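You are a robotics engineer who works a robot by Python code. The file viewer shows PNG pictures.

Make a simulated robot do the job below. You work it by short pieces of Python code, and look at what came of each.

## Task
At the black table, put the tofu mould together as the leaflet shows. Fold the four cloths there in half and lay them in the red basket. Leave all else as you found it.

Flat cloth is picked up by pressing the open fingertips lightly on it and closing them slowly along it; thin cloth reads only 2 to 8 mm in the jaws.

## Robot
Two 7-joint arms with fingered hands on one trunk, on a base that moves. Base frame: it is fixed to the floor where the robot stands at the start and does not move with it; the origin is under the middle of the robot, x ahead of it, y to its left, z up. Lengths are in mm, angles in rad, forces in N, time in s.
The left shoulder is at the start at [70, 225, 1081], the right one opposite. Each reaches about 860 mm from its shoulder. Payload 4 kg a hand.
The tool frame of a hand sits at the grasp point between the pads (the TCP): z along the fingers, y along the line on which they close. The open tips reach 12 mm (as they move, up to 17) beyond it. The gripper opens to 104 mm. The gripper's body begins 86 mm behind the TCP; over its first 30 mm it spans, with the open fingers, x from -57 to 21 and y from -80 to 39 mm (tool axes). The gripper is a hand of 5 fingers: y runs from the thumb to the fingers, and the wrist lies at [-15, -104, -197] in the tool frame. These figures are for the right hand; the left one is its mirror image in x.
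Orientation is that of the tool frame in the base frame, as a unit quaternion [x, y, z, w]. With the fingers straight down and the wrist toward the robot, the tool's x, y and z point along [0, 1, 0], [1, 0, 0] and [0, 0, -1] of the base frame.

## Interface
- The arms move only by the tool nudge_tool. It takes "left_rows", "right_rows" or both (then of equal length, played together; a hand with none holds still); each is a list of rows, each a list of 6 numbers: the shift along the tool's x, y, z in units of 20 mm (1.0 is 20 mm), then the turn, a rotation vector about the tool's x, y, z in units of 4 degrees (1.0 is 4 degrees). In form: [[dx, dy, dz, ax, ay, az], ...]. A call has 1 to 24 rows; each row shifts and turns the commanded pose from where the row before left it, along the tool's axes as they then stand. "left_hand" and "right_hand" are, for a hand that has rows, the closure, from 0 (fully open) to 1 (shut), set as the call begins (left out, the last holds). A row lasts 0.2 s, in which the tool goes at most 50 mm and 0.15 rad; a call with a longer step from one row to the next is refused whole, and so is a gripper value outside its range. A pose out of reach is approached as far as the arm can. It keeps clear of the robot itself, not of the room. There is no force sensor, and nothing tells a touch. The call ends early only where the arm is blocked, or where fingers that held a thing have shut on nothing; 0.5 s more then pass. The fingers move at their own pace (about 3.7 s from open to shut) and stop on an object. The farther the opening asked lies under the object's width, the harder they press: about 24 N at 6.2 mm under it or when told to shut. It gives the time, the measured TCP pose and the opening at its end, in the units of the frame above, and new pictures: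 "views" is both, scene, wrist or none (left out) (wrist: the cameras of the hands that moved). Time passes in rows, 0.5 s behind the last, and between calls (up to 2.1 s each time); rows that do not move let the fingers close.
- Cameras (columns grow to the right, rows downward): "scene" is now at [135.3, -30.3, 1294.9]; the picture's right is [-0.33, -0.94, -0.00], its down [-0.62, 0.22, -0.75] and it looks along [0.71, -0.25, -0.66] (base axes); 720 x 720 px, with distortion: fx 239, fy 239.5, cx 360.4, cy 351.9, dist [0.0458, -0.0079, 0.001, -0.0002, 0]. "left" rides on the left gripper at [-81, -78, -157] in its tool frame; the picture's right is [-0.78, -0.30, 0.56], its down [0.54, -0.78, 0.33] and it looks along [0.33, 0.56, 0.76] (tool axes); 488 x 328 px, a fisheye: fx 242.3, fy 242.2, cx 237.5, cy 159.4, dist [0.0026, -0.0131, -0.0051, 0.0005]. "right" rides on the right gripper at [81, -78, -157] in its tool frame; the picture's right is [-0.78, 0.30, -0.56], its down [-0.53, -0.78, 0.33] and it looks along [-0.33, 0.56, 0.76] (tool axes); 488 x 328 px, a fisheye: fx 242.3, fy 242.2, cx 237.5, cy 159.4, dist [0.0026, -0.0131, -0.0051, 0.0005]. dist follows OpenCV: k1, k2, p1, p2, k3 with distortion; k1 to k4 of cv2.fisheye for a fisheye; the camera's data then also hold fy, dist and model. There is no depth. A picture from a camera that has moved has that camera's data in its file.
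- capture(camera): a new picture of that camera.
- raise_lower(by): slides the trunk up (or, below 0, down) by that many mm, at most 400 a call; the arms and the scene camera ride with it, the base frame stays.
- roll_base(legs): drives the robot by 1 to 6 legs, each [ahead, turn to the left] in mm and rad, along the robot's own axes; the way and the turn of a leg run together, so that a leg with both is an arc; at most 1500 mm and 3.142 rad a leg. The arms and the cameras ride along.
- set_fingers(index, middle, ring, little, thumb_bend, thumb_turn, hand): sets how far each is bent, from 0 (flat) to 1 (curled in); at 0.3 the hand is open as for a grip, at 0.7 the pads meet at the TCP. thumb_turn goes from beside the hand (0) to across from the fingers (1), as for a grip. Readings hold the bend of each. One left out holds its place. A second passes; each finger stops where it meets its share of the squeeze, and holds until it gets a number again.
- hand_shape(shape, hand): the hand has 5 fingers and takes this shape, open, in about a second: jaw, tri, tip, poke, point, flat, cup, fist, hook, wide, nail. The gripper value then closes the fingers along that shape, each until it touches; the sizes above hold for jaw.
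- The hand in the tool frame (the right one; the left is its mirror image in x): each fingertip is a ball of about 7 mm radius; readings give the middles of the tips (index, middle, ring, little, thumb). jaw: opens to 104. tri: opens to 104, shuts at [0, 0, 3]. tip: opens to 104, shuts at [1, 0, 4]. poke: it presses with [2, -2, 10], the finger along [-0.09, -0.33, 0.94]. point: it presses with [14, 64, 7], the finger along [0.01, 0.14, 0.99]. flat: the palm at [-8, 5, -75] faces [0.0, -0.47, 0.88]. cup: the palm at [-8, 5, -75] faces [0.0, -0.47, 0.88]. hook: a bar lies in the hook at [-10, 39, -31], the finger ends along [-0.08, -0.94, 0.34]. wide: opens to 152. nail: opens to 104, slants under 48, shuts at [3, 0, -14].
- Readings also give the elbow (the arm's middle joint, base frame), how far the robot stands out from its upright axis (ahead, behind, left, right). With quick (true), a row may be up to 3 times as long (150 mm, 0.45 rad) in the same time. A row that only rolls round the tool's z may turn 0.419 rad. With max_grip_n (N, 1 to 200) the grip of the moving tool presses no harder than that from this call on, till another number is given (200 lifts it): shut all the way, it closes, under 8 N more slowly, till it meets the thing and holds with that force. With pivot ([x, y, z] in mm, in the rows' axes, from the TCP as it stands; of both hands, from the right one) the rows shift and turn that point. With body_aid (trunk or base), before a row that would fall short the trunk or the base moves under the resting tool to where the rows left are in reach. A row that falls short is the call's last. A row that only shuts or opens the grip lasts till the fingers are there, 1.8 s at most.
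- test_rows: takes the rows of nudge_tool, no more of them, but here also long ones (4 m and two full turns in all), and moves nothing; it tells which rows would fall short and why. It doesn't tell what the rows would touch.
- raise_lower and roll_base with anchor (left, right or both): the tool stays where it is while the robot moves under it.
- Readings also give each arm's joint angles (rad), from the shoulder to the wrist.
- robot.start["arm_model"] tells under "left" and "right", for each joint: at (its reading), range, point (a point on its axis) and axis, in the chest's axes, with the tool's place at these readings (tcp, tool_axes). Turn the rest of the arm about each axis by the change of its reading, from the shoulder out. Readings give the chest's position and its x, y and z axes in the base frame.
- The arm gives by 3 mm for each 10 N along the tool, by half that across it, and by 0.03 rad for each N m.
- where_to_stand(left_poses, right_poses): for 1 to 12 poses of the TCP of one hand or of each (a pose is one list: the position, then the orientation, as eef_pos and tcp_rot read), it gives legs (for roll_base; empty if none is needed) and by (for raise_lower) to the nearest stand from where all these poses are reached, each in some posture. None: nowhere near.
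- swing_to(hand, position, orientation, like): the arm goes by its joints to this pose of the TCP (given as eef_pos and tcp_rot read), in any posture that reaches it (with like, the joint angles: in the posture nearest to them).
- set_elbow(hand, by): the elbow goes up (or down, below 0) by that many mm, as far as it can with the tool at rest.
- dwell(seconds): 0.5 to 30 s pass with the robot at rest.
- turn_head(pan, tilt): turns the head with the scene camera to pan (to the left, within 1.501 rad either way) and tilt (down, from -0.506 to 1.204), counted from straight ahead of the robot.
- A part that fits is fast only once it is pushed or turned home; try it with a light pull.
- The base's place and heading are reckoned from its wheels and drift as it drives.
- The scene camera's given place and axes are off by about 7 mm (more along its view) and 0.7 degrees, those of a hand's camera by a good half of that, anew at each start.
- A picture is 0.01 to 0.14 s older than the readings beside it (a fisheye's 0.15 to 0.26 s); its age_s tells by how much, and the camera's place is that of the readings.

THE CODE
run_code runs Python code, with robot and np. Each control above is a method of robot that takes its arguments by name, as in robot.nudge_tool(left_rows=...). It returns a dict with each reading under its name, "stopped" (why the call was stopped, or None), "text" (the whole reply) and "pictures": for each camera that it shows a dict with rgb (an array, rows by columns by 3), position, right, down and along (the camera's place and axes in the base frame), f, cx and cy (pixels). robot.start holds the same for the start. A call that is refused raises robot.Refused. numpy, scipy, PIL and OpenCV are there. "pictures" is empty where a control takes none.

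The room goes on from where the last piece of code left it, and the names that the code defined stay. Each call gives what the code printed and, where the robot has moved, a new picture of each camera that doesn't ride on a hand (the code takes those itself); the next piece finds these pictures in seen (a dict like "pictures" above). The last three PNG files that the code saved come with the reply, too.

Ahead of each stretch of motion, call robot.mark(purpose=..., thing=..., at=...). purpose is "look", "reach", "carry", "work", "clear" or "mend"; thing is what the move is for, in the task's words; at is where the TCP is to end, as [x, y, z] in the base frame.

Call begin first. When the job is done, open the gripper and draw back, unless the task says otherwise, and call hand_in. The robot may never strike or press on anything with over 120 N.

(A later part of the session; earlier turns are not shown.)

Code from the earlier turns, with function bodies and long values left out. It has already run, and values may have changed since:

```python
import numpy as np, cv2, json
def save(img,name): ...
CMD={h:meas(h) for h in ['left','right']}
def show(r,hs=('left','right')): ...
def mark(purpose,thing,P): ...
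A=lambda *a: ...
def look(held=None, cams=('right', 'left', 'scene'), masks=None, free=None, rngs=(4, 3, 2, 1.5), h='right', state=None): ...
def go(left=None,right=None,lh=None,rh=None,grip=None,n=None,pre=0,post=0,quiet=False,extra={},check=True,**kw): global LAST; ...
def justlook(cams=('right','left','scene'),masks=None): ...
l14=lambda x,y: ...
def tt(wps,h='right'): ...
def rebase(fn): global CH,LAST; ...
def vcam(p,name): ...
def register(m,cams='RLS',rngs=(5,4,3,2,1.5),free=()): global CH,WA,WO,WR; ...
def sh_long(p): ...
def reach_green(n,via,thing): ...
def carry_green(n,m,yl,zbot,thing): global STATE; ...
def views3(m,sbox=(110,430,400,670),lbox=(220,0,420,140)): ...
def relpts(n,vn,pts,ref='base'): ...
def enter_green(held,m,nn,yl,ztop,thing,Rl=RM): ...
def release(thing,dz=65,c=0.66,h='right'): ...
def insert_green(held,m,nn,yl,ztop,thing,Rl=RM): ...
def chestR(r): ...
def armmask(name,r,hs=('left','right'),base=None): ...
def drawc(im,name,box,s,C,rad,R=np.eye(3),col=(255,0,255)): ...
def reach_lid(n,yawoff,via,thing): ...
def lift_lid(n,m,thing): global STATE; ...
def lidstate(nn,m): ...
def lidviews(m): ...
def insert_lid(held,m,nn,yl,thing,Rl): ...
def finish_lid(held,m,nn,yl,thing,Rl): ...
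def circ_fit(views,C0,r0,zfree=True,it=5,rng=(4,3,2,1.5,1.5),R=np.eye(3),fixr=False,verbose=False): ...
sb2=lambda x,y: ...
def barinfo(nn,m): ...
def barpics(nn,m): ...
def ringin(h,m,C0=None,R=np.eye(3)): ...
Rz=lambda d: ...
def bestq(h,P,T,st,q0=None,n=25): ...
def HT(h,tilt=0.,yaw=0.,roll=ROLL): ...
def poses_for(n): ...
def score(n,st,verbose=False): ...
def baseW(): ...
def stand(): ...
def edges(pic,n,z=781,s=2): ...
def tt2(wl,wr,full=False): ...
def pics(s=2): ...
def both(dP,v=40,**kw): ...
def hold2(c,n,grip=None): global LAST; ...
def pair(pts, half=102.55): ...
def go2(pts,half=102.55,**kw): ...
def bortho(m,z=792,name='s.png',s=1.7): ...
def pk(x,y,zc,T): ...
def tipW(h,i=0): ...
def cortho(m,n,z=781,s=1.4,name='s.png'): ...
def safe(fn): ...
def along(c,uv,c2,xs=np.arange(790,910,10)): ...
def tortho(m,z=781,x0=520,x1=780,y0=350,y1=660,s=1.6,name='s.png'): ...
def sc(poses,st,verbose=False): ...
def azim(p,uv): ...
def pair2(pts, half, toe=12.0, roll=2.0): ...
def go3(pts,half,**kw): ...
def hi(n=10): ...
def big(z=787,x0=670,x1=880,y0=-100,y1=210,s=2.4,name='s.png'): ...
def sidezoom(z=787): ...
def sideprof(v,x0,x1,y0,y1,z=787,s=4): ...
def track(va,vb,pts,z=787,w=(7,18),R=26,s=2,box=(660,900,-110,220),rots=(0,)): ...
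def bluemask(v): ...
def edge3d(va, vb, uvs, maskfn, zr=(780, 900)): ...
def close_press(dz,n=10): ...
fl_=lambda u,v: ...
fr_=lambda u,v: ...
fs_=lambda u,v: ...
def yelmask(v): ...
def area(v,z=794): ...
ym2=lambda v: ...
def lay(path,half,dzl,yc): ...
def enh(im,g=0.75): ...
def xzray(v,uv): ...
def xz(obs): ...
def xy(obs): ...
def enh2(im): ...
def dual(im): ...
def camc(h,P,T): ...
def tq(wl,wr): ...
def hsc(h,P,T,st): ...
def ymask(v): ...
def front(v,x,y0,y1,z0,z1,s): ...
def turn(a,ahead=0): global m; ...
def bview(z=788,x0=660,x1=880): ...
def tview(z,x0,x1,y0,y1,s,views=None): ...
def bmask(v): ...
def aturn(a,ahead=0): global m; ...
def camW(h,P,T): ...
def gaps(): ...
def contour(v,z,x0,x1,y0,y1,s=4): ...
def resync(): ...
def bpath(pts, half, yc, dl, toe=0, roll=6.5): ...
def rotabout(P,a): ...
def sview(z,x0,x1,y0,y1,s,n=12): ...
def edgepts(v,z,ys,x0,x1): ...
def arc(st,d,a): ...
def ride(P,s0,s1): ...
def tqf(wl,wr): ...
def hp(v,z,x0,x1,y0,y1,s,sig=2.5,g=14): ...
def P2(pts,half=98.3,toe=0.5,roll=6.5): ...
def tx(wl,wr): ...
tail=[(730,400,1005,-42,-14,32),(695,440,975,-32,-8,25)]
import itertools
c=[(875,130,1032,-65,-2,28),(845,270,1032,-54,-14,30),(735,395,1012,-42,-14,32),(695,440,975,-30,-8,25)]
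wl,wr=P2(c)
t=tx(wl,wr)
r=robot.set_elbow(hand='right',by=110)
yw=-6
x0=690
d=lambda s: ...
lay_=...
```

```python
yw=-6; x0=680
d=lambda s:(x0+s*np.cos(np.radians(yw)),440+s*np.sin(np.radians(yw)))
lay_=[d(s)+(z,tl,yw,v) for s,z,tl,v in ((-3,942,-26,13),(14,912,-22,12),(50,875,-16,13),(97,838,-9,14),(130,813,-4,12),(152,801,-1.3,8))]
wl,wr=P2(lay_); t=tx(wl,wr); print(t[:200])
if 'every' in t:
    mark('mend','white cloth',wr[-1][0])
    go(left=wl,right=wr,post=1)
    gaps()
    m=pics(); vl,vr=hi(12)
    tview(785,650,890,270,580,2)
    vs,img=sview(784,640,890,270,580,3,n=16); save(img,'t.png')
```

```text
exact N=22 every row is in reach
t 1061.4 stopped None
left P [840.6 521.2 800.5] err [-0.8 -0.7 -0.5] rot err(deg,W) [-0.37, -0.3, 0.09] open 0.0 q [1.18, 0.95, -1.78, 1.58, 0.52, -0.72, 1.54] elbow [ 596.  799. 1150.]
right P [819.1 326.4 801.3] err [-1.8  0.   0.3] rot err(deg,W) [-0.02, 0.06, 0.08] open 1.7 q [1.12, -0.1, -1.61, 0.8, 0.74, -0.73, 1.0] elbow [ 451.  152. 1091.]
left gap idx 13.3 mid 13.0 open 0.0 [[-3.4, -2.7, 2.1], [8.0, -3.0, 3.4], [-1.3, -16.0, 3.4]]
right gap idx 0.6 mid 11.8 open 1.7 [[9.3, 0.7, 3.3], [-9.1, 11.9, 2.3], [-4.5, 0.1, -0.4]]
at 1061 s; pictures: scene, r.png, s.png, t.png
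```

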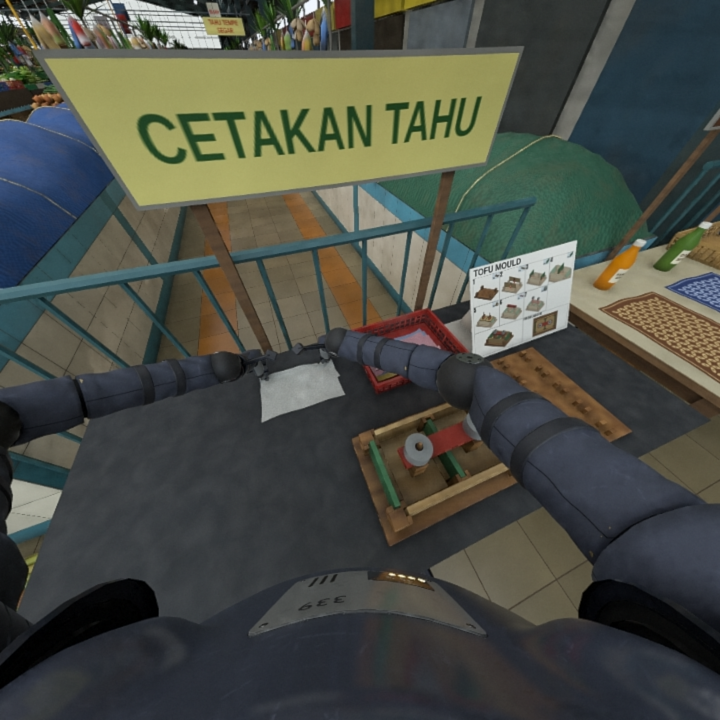

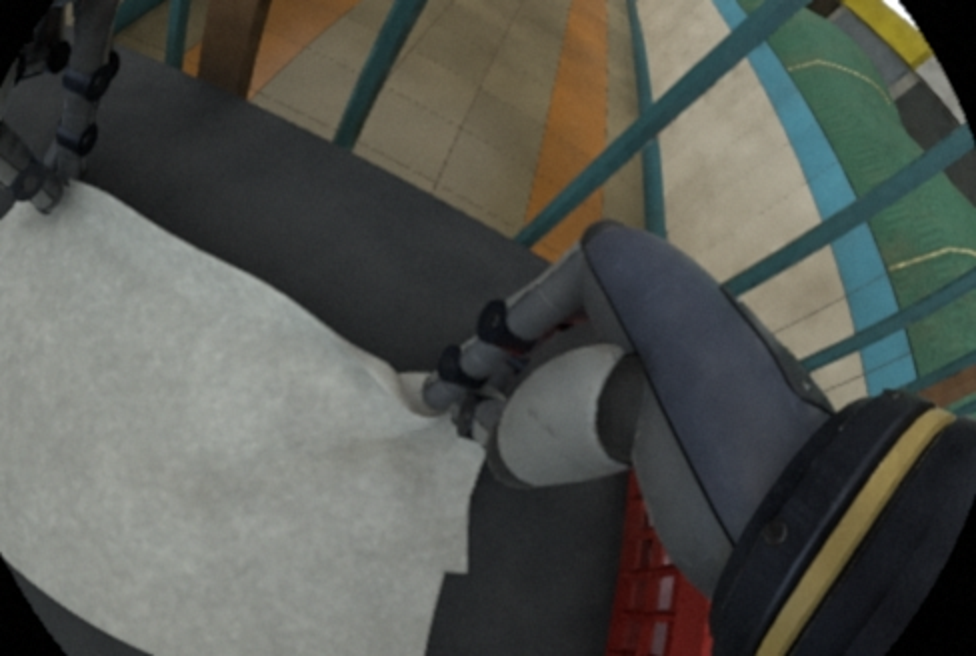

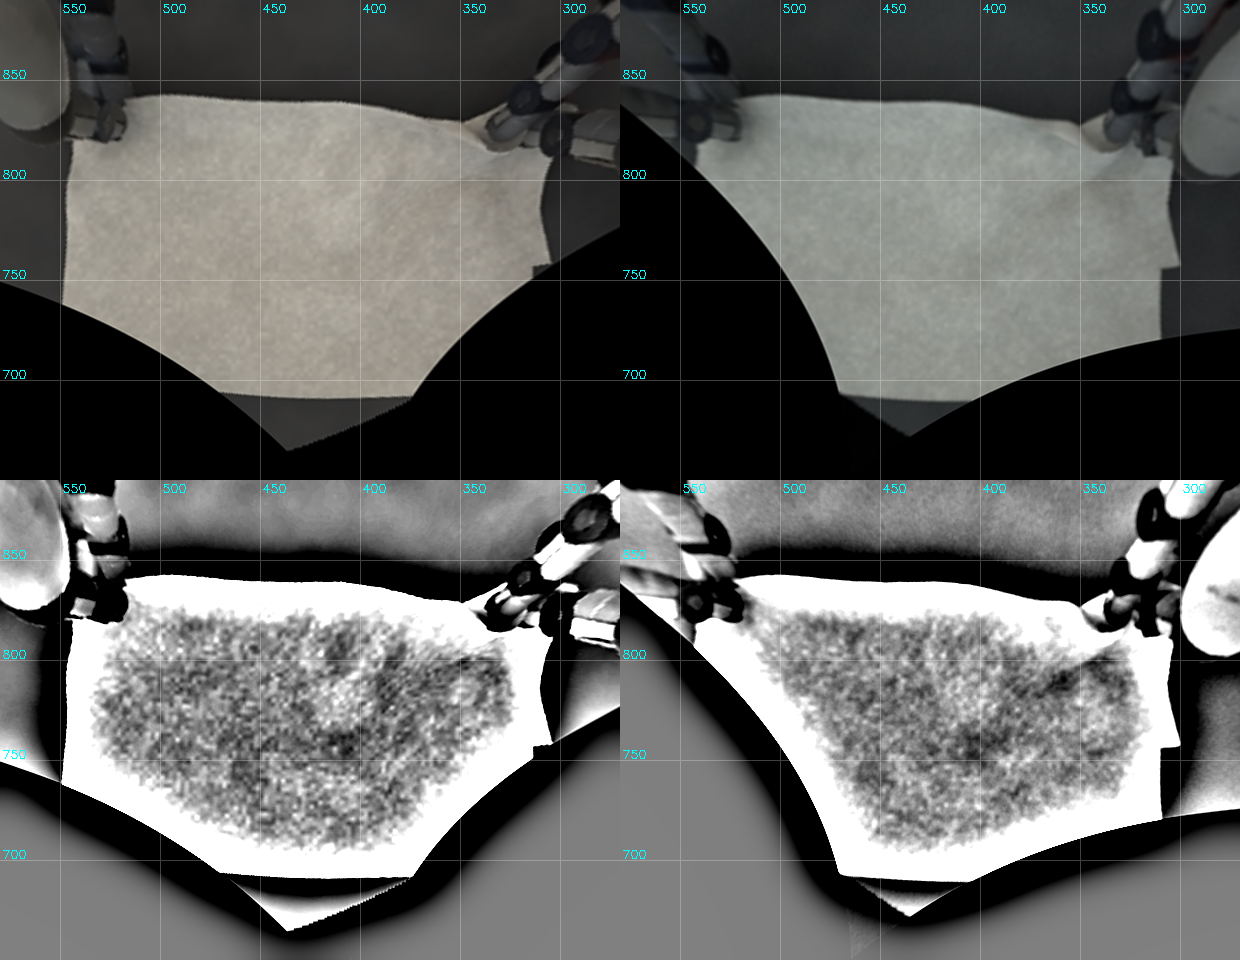

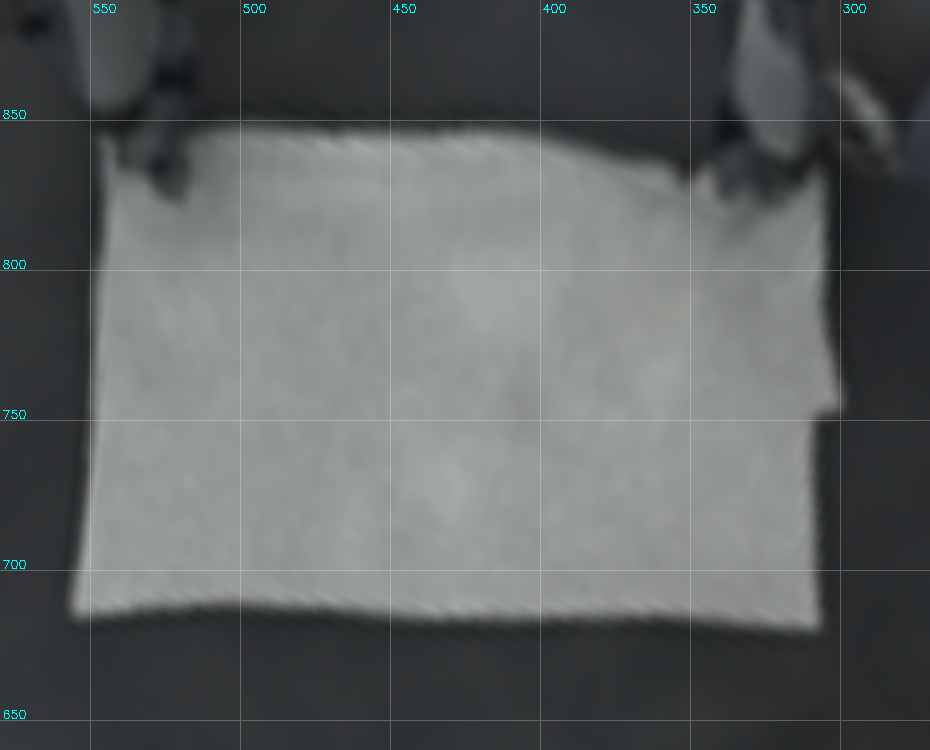

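```python
TL=HT('left',-3,-3,6.0); TR=HT('right',-3,-4,6.0)
PL=A(838,527,816); PR=A(826,328,816)
print(np.linalg.norm(camW('left',PL,TL)-camW('right',PR,TR)))
wl=[(CMD['left'][0]+A(4,0,2),CMD['left'][1],2),(PL,TL,4)]; wr=[(CMD['right'][0]+A(4,0,2),CMD['right'][1],2),(PR,TR,4)]
mark('mend','white cloth',PR)
go(left=wl,right=wr,lh=0.42,rh=0.42,n=10,pre=1,post=1)
gaps()
m=pics(); vl,vr=hi(16)
tview(785,660,900,270,580,2)
vs,img=sview(784,650,900,270,580,3,n=16); save(img,'t.png')
```

```text
69.56606347957933
t 1065.1 stopped None
left P [836.6 526.5 815.7] err [-1.4 -0.5 -0.3] rot err(deg,W) [0.1, 0.12, -0.24] open 61.8 q [1.21, 0.98, -1.79, 1.65, 0.48, -0.81, 1.62] elbow [ 595.  805. 1157.]
right P [825.1 328.4 816.7] err [-0.9  0.4  0.7] rot err(deg,W) [0.02, 0.43, -0.1] open 60.6 q [1.14, -0.09, -1.61, 0.83, 0.73, -0.74, 0.99] elbow [ 454.  150. 1097.]
left gap idx 74.0 mid 74.2 open 61.8 [[-9.1, 36.5, 4.3], [8.3, 36.7, 4.7], [-0.1, -37.5, 3.2]]
right gap idx 76.4 mid 77.3 open 60.6 [[9.2, 37.1, 4.2], [-8.7, 38.0, 4.2], [0.0, -39.3, 2.8]]
at 1065 s; pictures: scene, r.png, s.png, t.png
```

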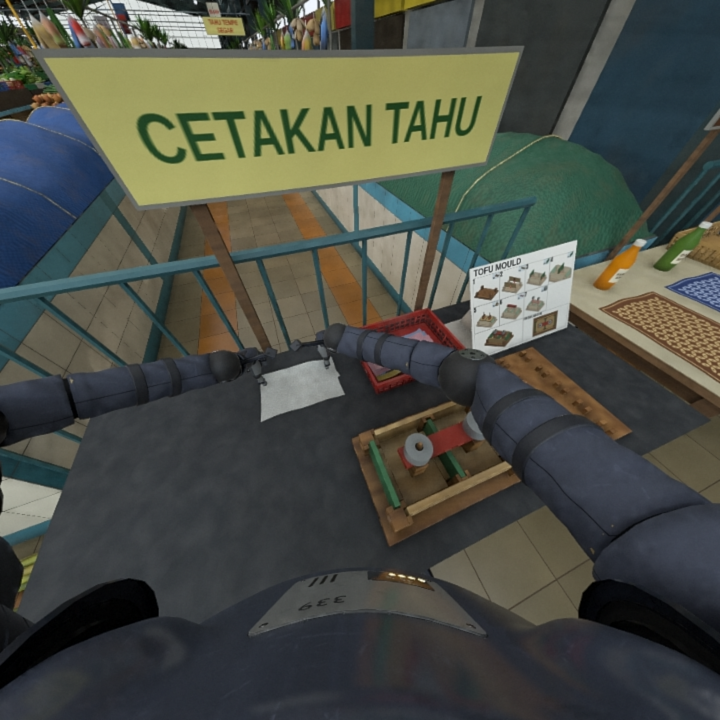

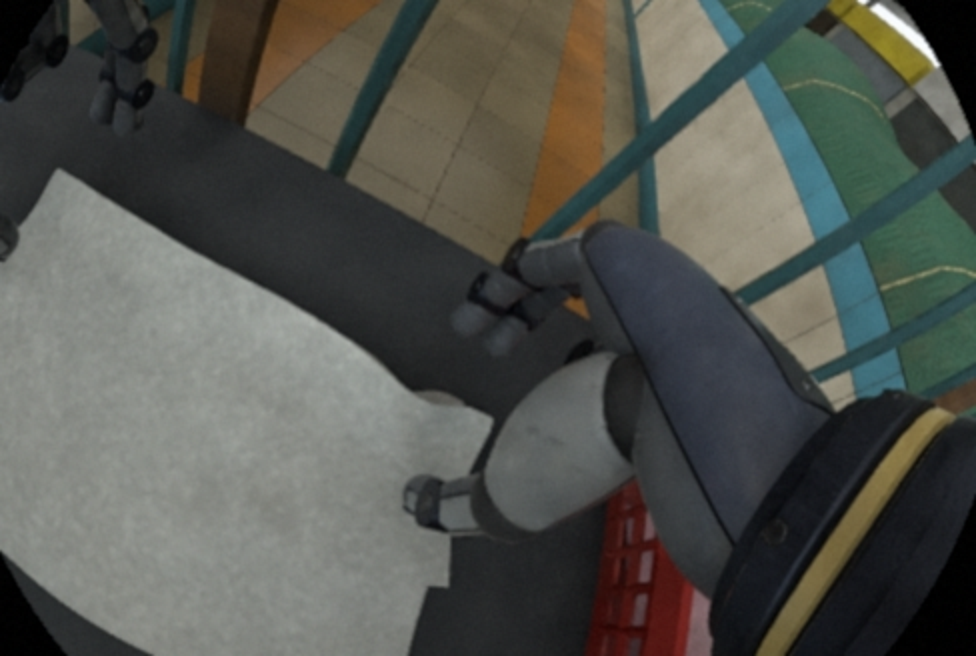

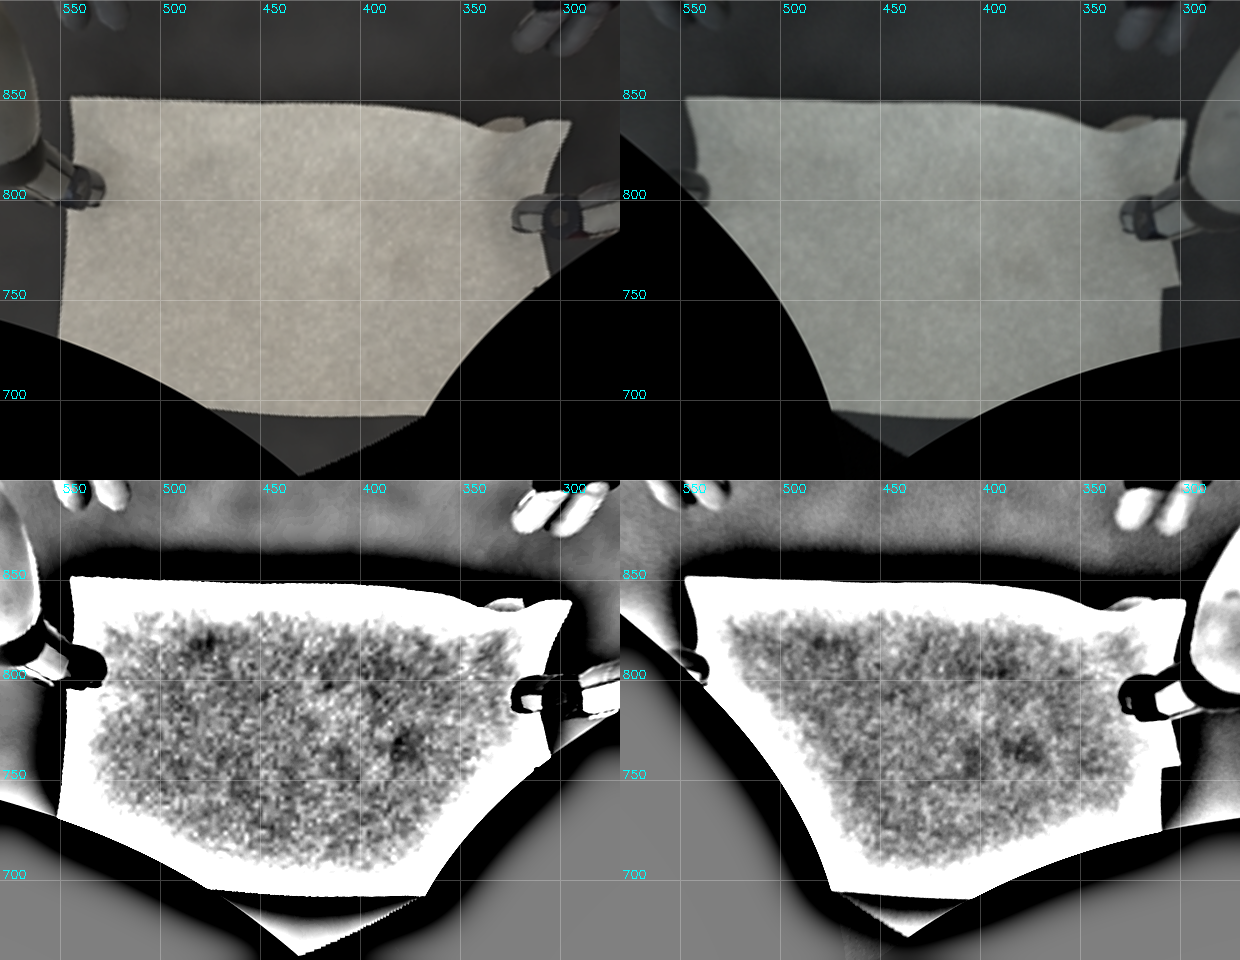

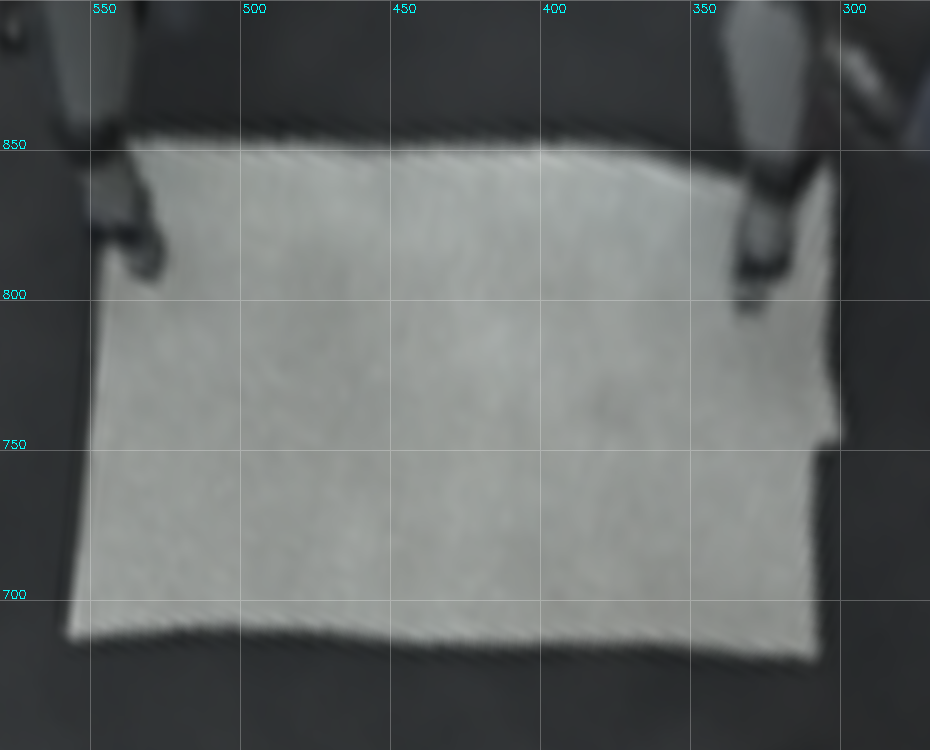

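```python
TL=HT('left',-1,-3.5,6.2); TR=HT('right',-1,-1,6.2)
PL=A(824,524,791.4); PR=A(815,328,791.4)
print(np.linalg.norm(camW('left',PL,TL)-camW('right',PR,TR)))
wl=[(PL+A(2,0,14),TL,6),(PL,TL,4)]; wr=[(PR+A(2,0,14),TR,6),(PR,TR,4)]
mark('mend','white cloth',PR)
go(left=wl,right=wr,post=1)
for h in ('left','right'): print(h,[tipW(h,i).round(1) for i in (0,1,4)])
m=pics(); vl,vr=hi(10)
tview(785,660,900,270,580,2)
```

```text
72.6315410641771
t 1067.3 stopped None
left P [823.  523.5 793.2] err [-1.  -0.5  1.8] rot err(deg,W) [-0.07, -0.11, 0.17] open 61.2 q [1.16, 0.96, -1.79, 1.63, 0.47, -0.8, 1.64] elbow [ 594.  801. 1146.]
right P [813.8 328.  792.4] err [-1.2 -0.   1. ] rot err(deg,W) [-0.19, 0.08, -0.24] open 60.3 q [1.11, -0.09, -1.61, 0.79, 0.78, -0.7, 0.89] elbow [ 449.  152. 1086.]
left [array([859. , 511.9, 790.6]), array([860.2, 529.1, 788.3]), array([785.6, 525.3, 789.3])]
right [array([851.2, 336.8, 789.8]), array([851.7, 318.9, 787.9]), array([776.1, 328.8, 788.3])]
at 1067 s; pictures: scene, l.png, r.png, s.png
```

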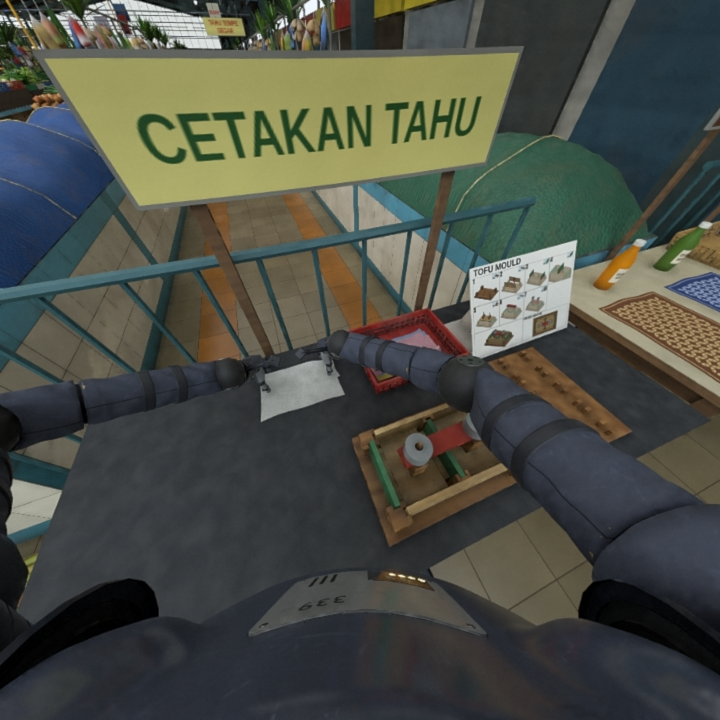

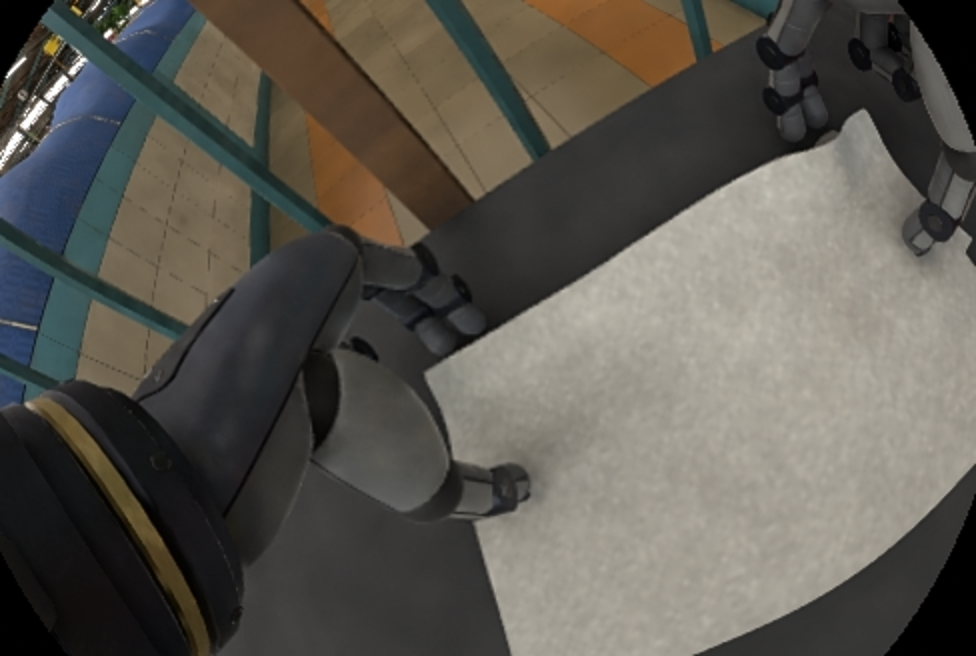

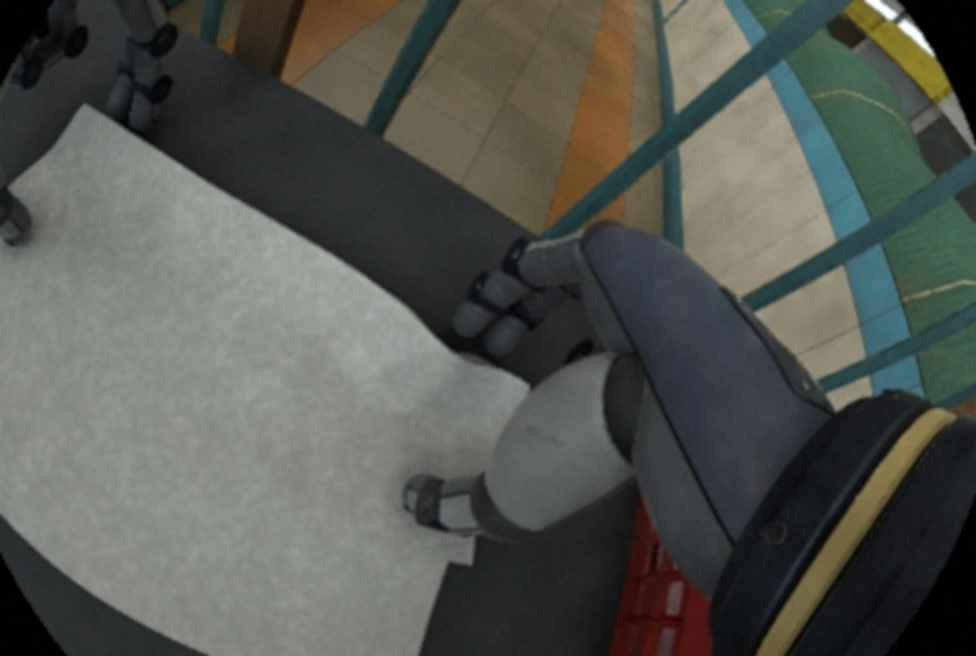

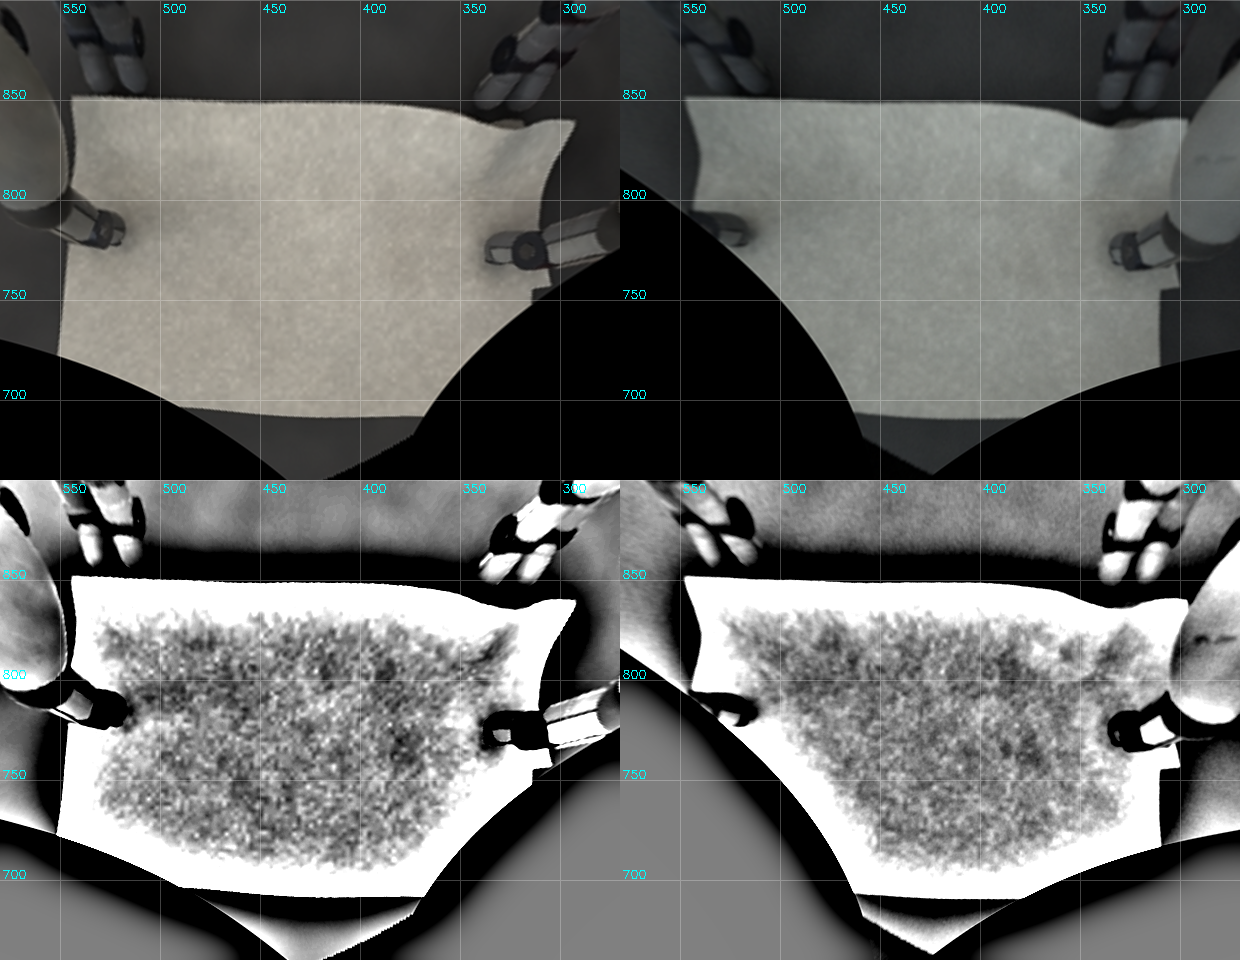

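```python
dL=Rz(-3.5)@A(14,0,0); dR=Rz(-1)@A(14,0,-0.4)
mark('mend','white cloth',PR+dR)
safe(lambda: go(left=[(PL+dL,TL,3)],right=[(PR+dR,TR,3)],lh=0.75,rh=0.75,n=6,ease=False))
gaps()
for h in ('left','right'): print(h,[tipW(h,i).round(1) for i in (0,1,4)])
m=pics(); vl,vr=hi(10)
tview(785,660,900,270,580,2)
vs,img=sview(784,650,900,270,580,3,n=16); save(img,'t.png')
```

```text
t 1069.0 stopped None
left P [836.9 522.4 791.6] err [-1.1 -0.8  0.2] rot err(deg,W) [-0.07, -0.11, 0.17] open 15.4 q [1.17, 0.94, -1.78, 1.58, 0.5, -0.77, 1.61] elbow [ 598.  795. 1145.]
right P [828.4 328.1 791.1] err [-0.6  0.3  0.1] rot err(deg,W) [-0.19, 0.08, -0.24] open 15.1 q [1.11, -0.16, -1.59, 0.66, 0.84, -0.65, 0.79] elbow [ 453.  172. 1088.]
left gap idx 21.8 mid 22.5 open 15.4 [[-7.8, 9.9, 3.1], [8.7, 10.6, 2.7], [-0.3, -11.9, 1.3]]
right gap idx 20.6 mid 19.6 open 15.1 [[8.2, 11.9, 2.9], [-9.7, 10.9, 2.2], [0.9, -8.7, 1.5]]
left [array([846.4, 513.7, 789.6]), array([848.1, 530.1, 788.2]), array([825. , 522.6, 790.1])]
right [array([840.5, 336.3, 789.3]), array([839.2, 318.4, 788.1]), array([819.8, 329.3, 789.6])]
at 1070 s; pictures: scene, r.png, s.png, t.png
```

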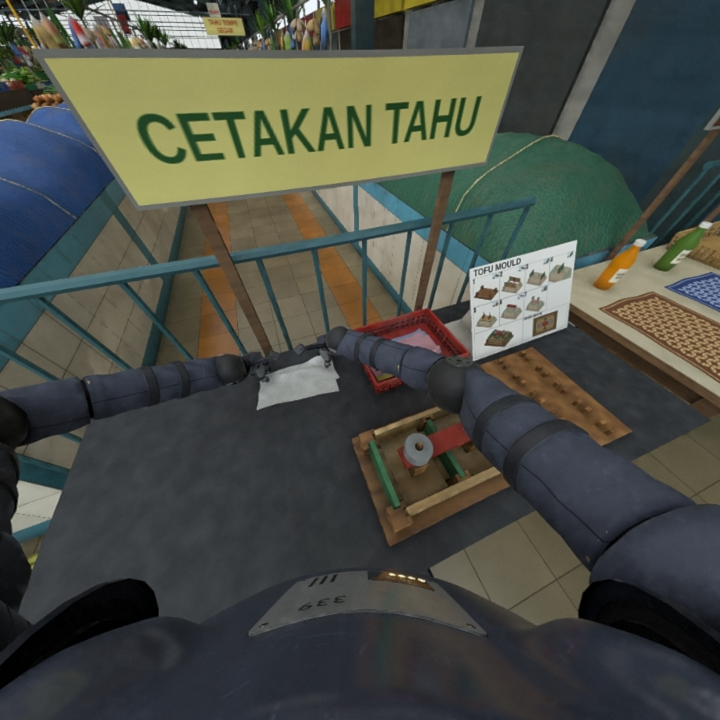

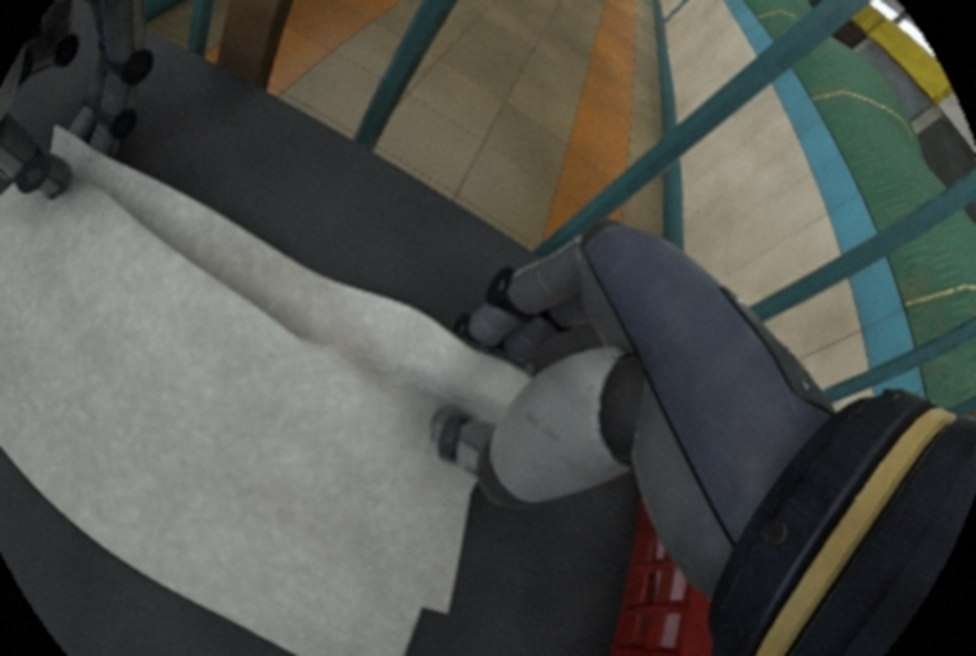

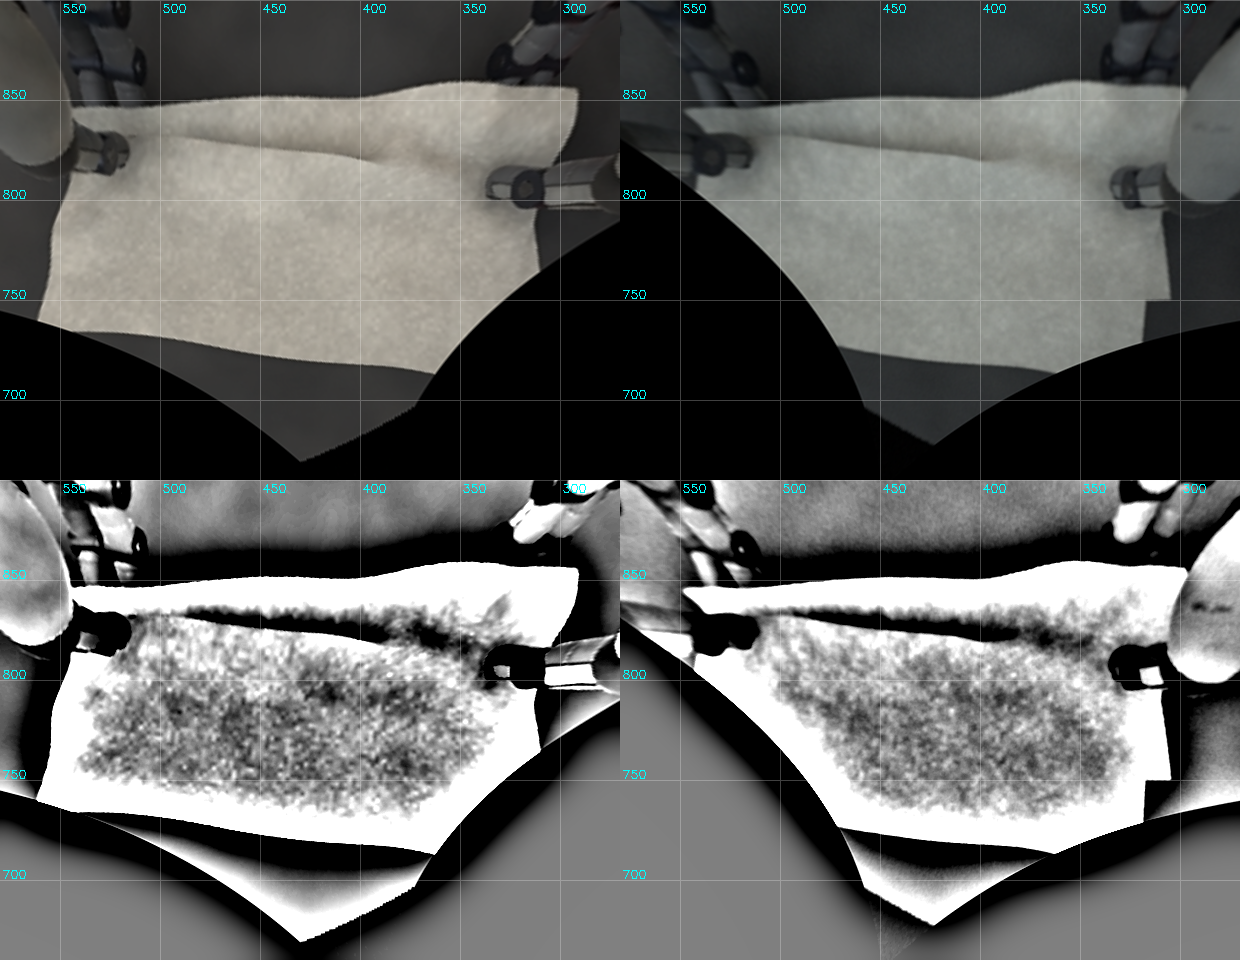

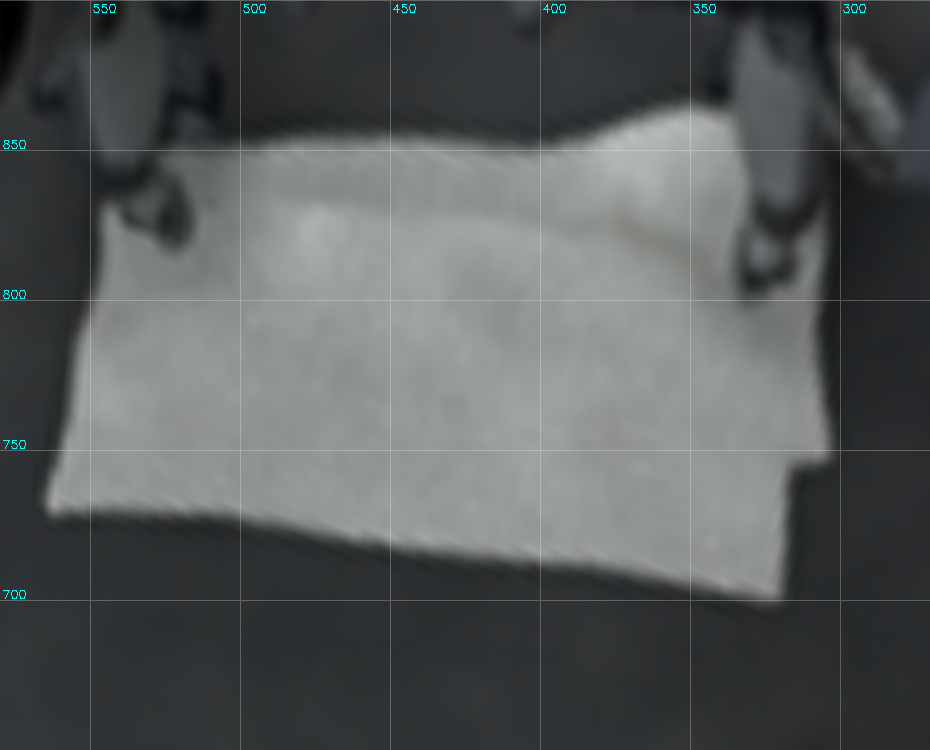

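```python
PL2=CMD['left'][0]+A(3,0,0)
TR=HT('right',-3.5,-1,6.0); PR=A(816,330,790.6)
mark('mend','white cloth',PR)
safe(lambda: go(left=[(PL2,TL,2)],right=[(CMD['right'][0]+A(0,0,7),TR,4)],lh=1.0,n=3,quiet=True))
safe(lambda: go(left=[(PL2,TL,2)],right=[(PR+A(0,0,9),TR,4),(PR+A(0,0,6),TR,2),(PR,TR,3)],rh=0.66,n=9,post=1))
gaps()
for h in ('left','right'): print(h,[tipW(h,i).round(1) for i in (0,1,4)])
m=pics(); vl,vr=hi(10)
tview(785,660,900,270,580,2)
vs,img=sview(784,650,900,270,580,3,n=16); save(img,'t.png')
```

```text
t 1073.5 stopped None
left P [839.5 522.9 793. ] err [-1.5 -0.2  1.6] rot err(deg,W) [-0.0, -0.21, 0.17] open 0.0 q [1.17, 0.93, -1.78, 1.57, 0.51, -0.77, 1.6] elbow [ 598.  795. 1145.]
right P [814.6 330.9 793.3] err [-1.4  0.9  2.7] rot err(deg,W) [0.11, 0.34, -0.1] open 35.7 q [1.11, -0.08, -1.64, 0.83, 0.72, -0.67, 0.97] elbow [ 449.  147. 1085.]
left gap idx 13.6 mid 11.5 open 0.0 [[-9.4, 4.4, 4.5], [5.2, 2.3, 5.0], [-2.2, -9.2, 1.6]]
right gap idx 51.2 mid 51.3 open 35.7 [[8.4, 24.9, 3.6], [-9.0, 25.0, 3.9], [-0.5, -26.3, 2.4]]
left [array([843.4, 512.8, 789.6]), array([842.2, 527.4, 787.5]), array([830.2, 521.1, 791.5])]
right [array([839.8, 339.1, 792. ]), array([839.7, 321.9, 789.9]), array([788.5, 331.1, 789.4])]
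at 1074 s; pictures: scene, r.png, s.png, t.png
```

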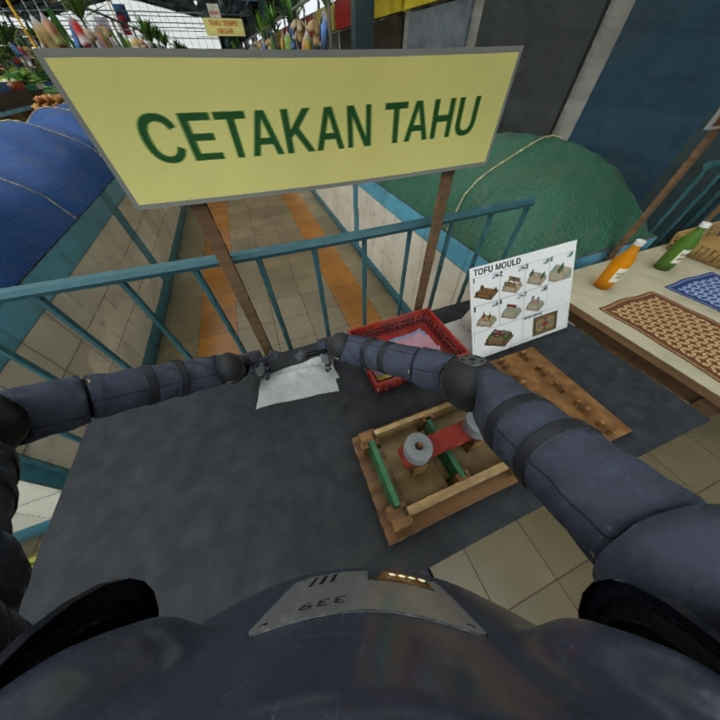

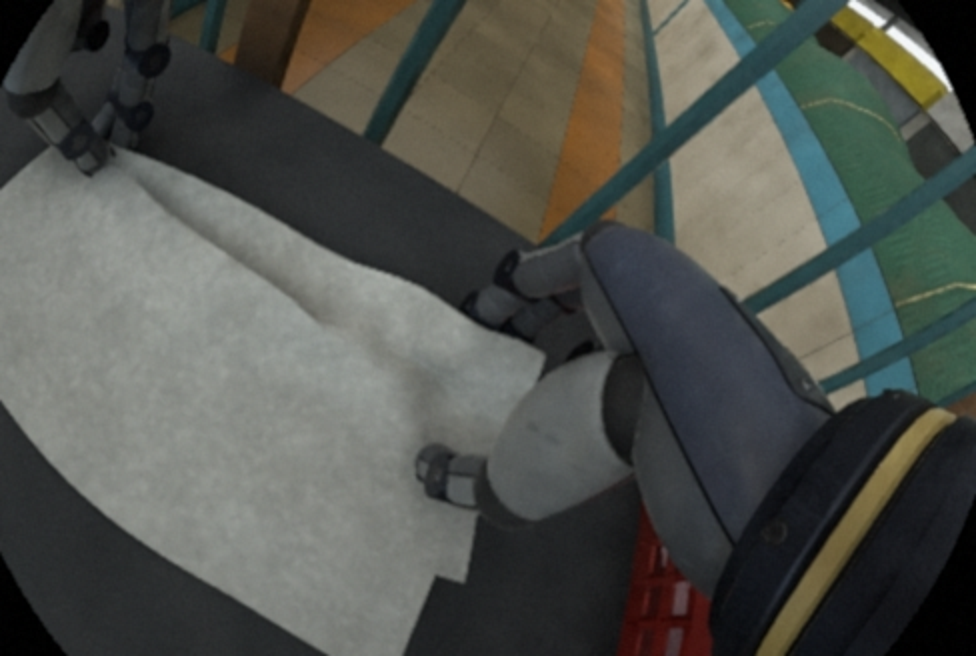

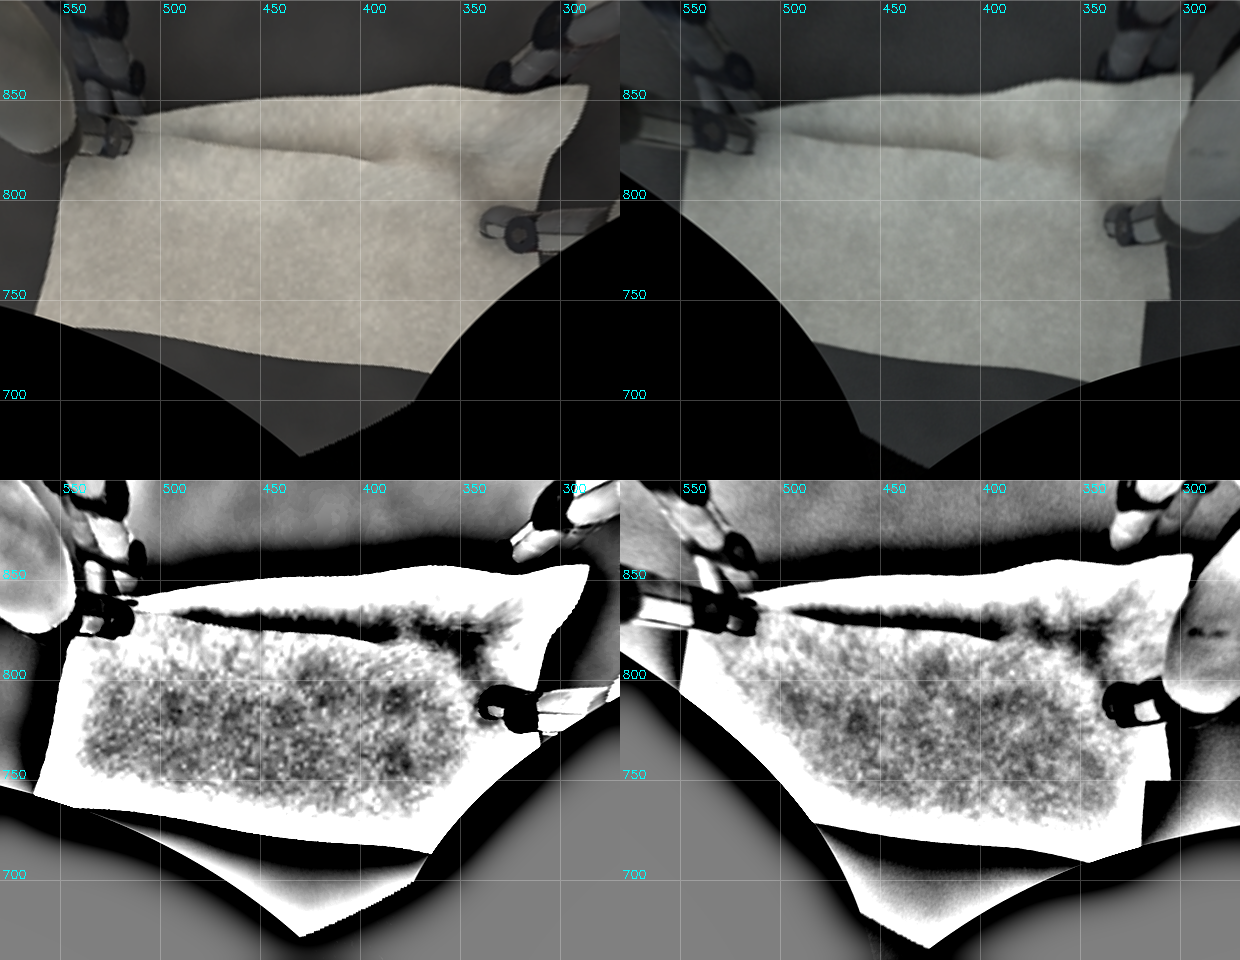

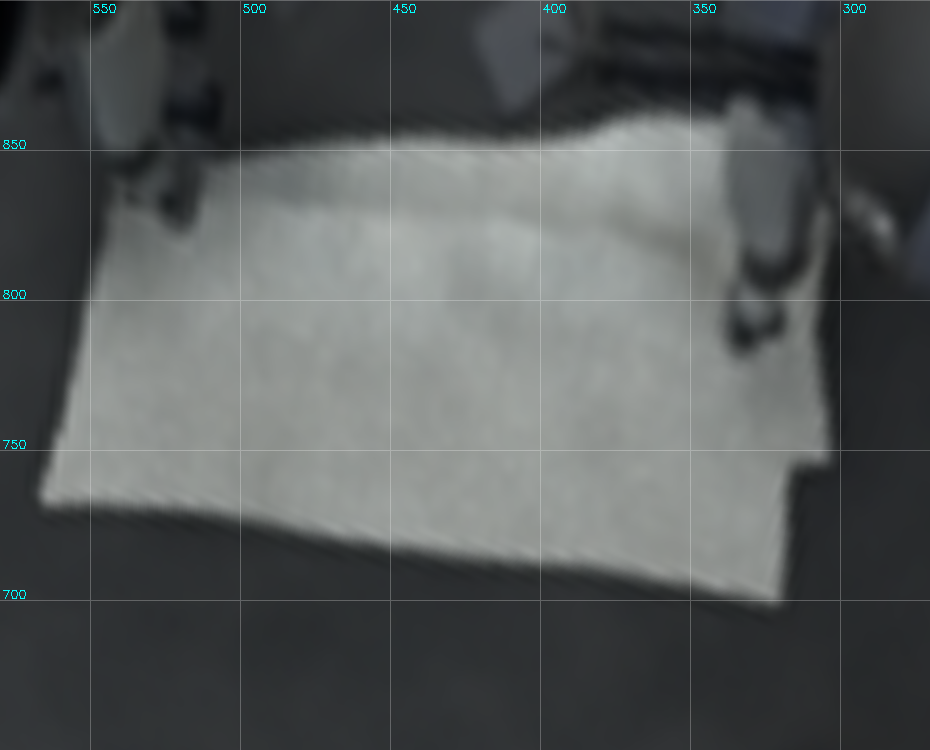

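```python
PR2=PR+A(17,0,-0.3); TR2=HT('right',-2.5,-1,6.0)
mark('work','white cloth',PR2)
safe(lambda: go(right=[(PR2,TR2,3)],rh=1.0,n=6,post=4,ease=False))
gaps()
for h in ('left','right'): print(h,[tipW(h,i).round(1) for i in (0,1,4)])
m=pics(); vl,vr=hi(10)
tview(785,660,900,270,580,2)
vs,img=sview(784,650,900,270,580,3,n=16); save(img,'t.png')
```

```text
t 1076.0 stopped None
right P [831.6 330.6 793.5] err [-1.4  0.6  3.2] rot err(deg,W) [0.01, -0.16, 0.01] open 0.0 q [1.12, -0.16, -1.62, 0.66, 0.83, -0.63, 0.83] elbow [ 454.  171. 1089.]
left gap idx 13.6 mid 11.8 open 0.0 [[-9.4, 4.4, 4.5], [7.4, 2.6, 3.8], [-2.2, -9.2, 1.6]]
right gap idx 13.5 mid 12.6 open 0.0 [[9.2, 4.0, 3.4], [-8.1, 3.1, 3.4], [1.2, -9.5, 4.1]]
left [array([843.3, 512.9, 789.6]), array([842.5, 529.7, 788.5]), array([830.1, 521.1, 791.5])]
right [array([835.9, 340.1, 791.3]), array([834.8, 322.9, 789.4]), array([822.3, 332.4, 789.1])]
at 1077 s; pictures: scene, r.png, s.png, t.png
```

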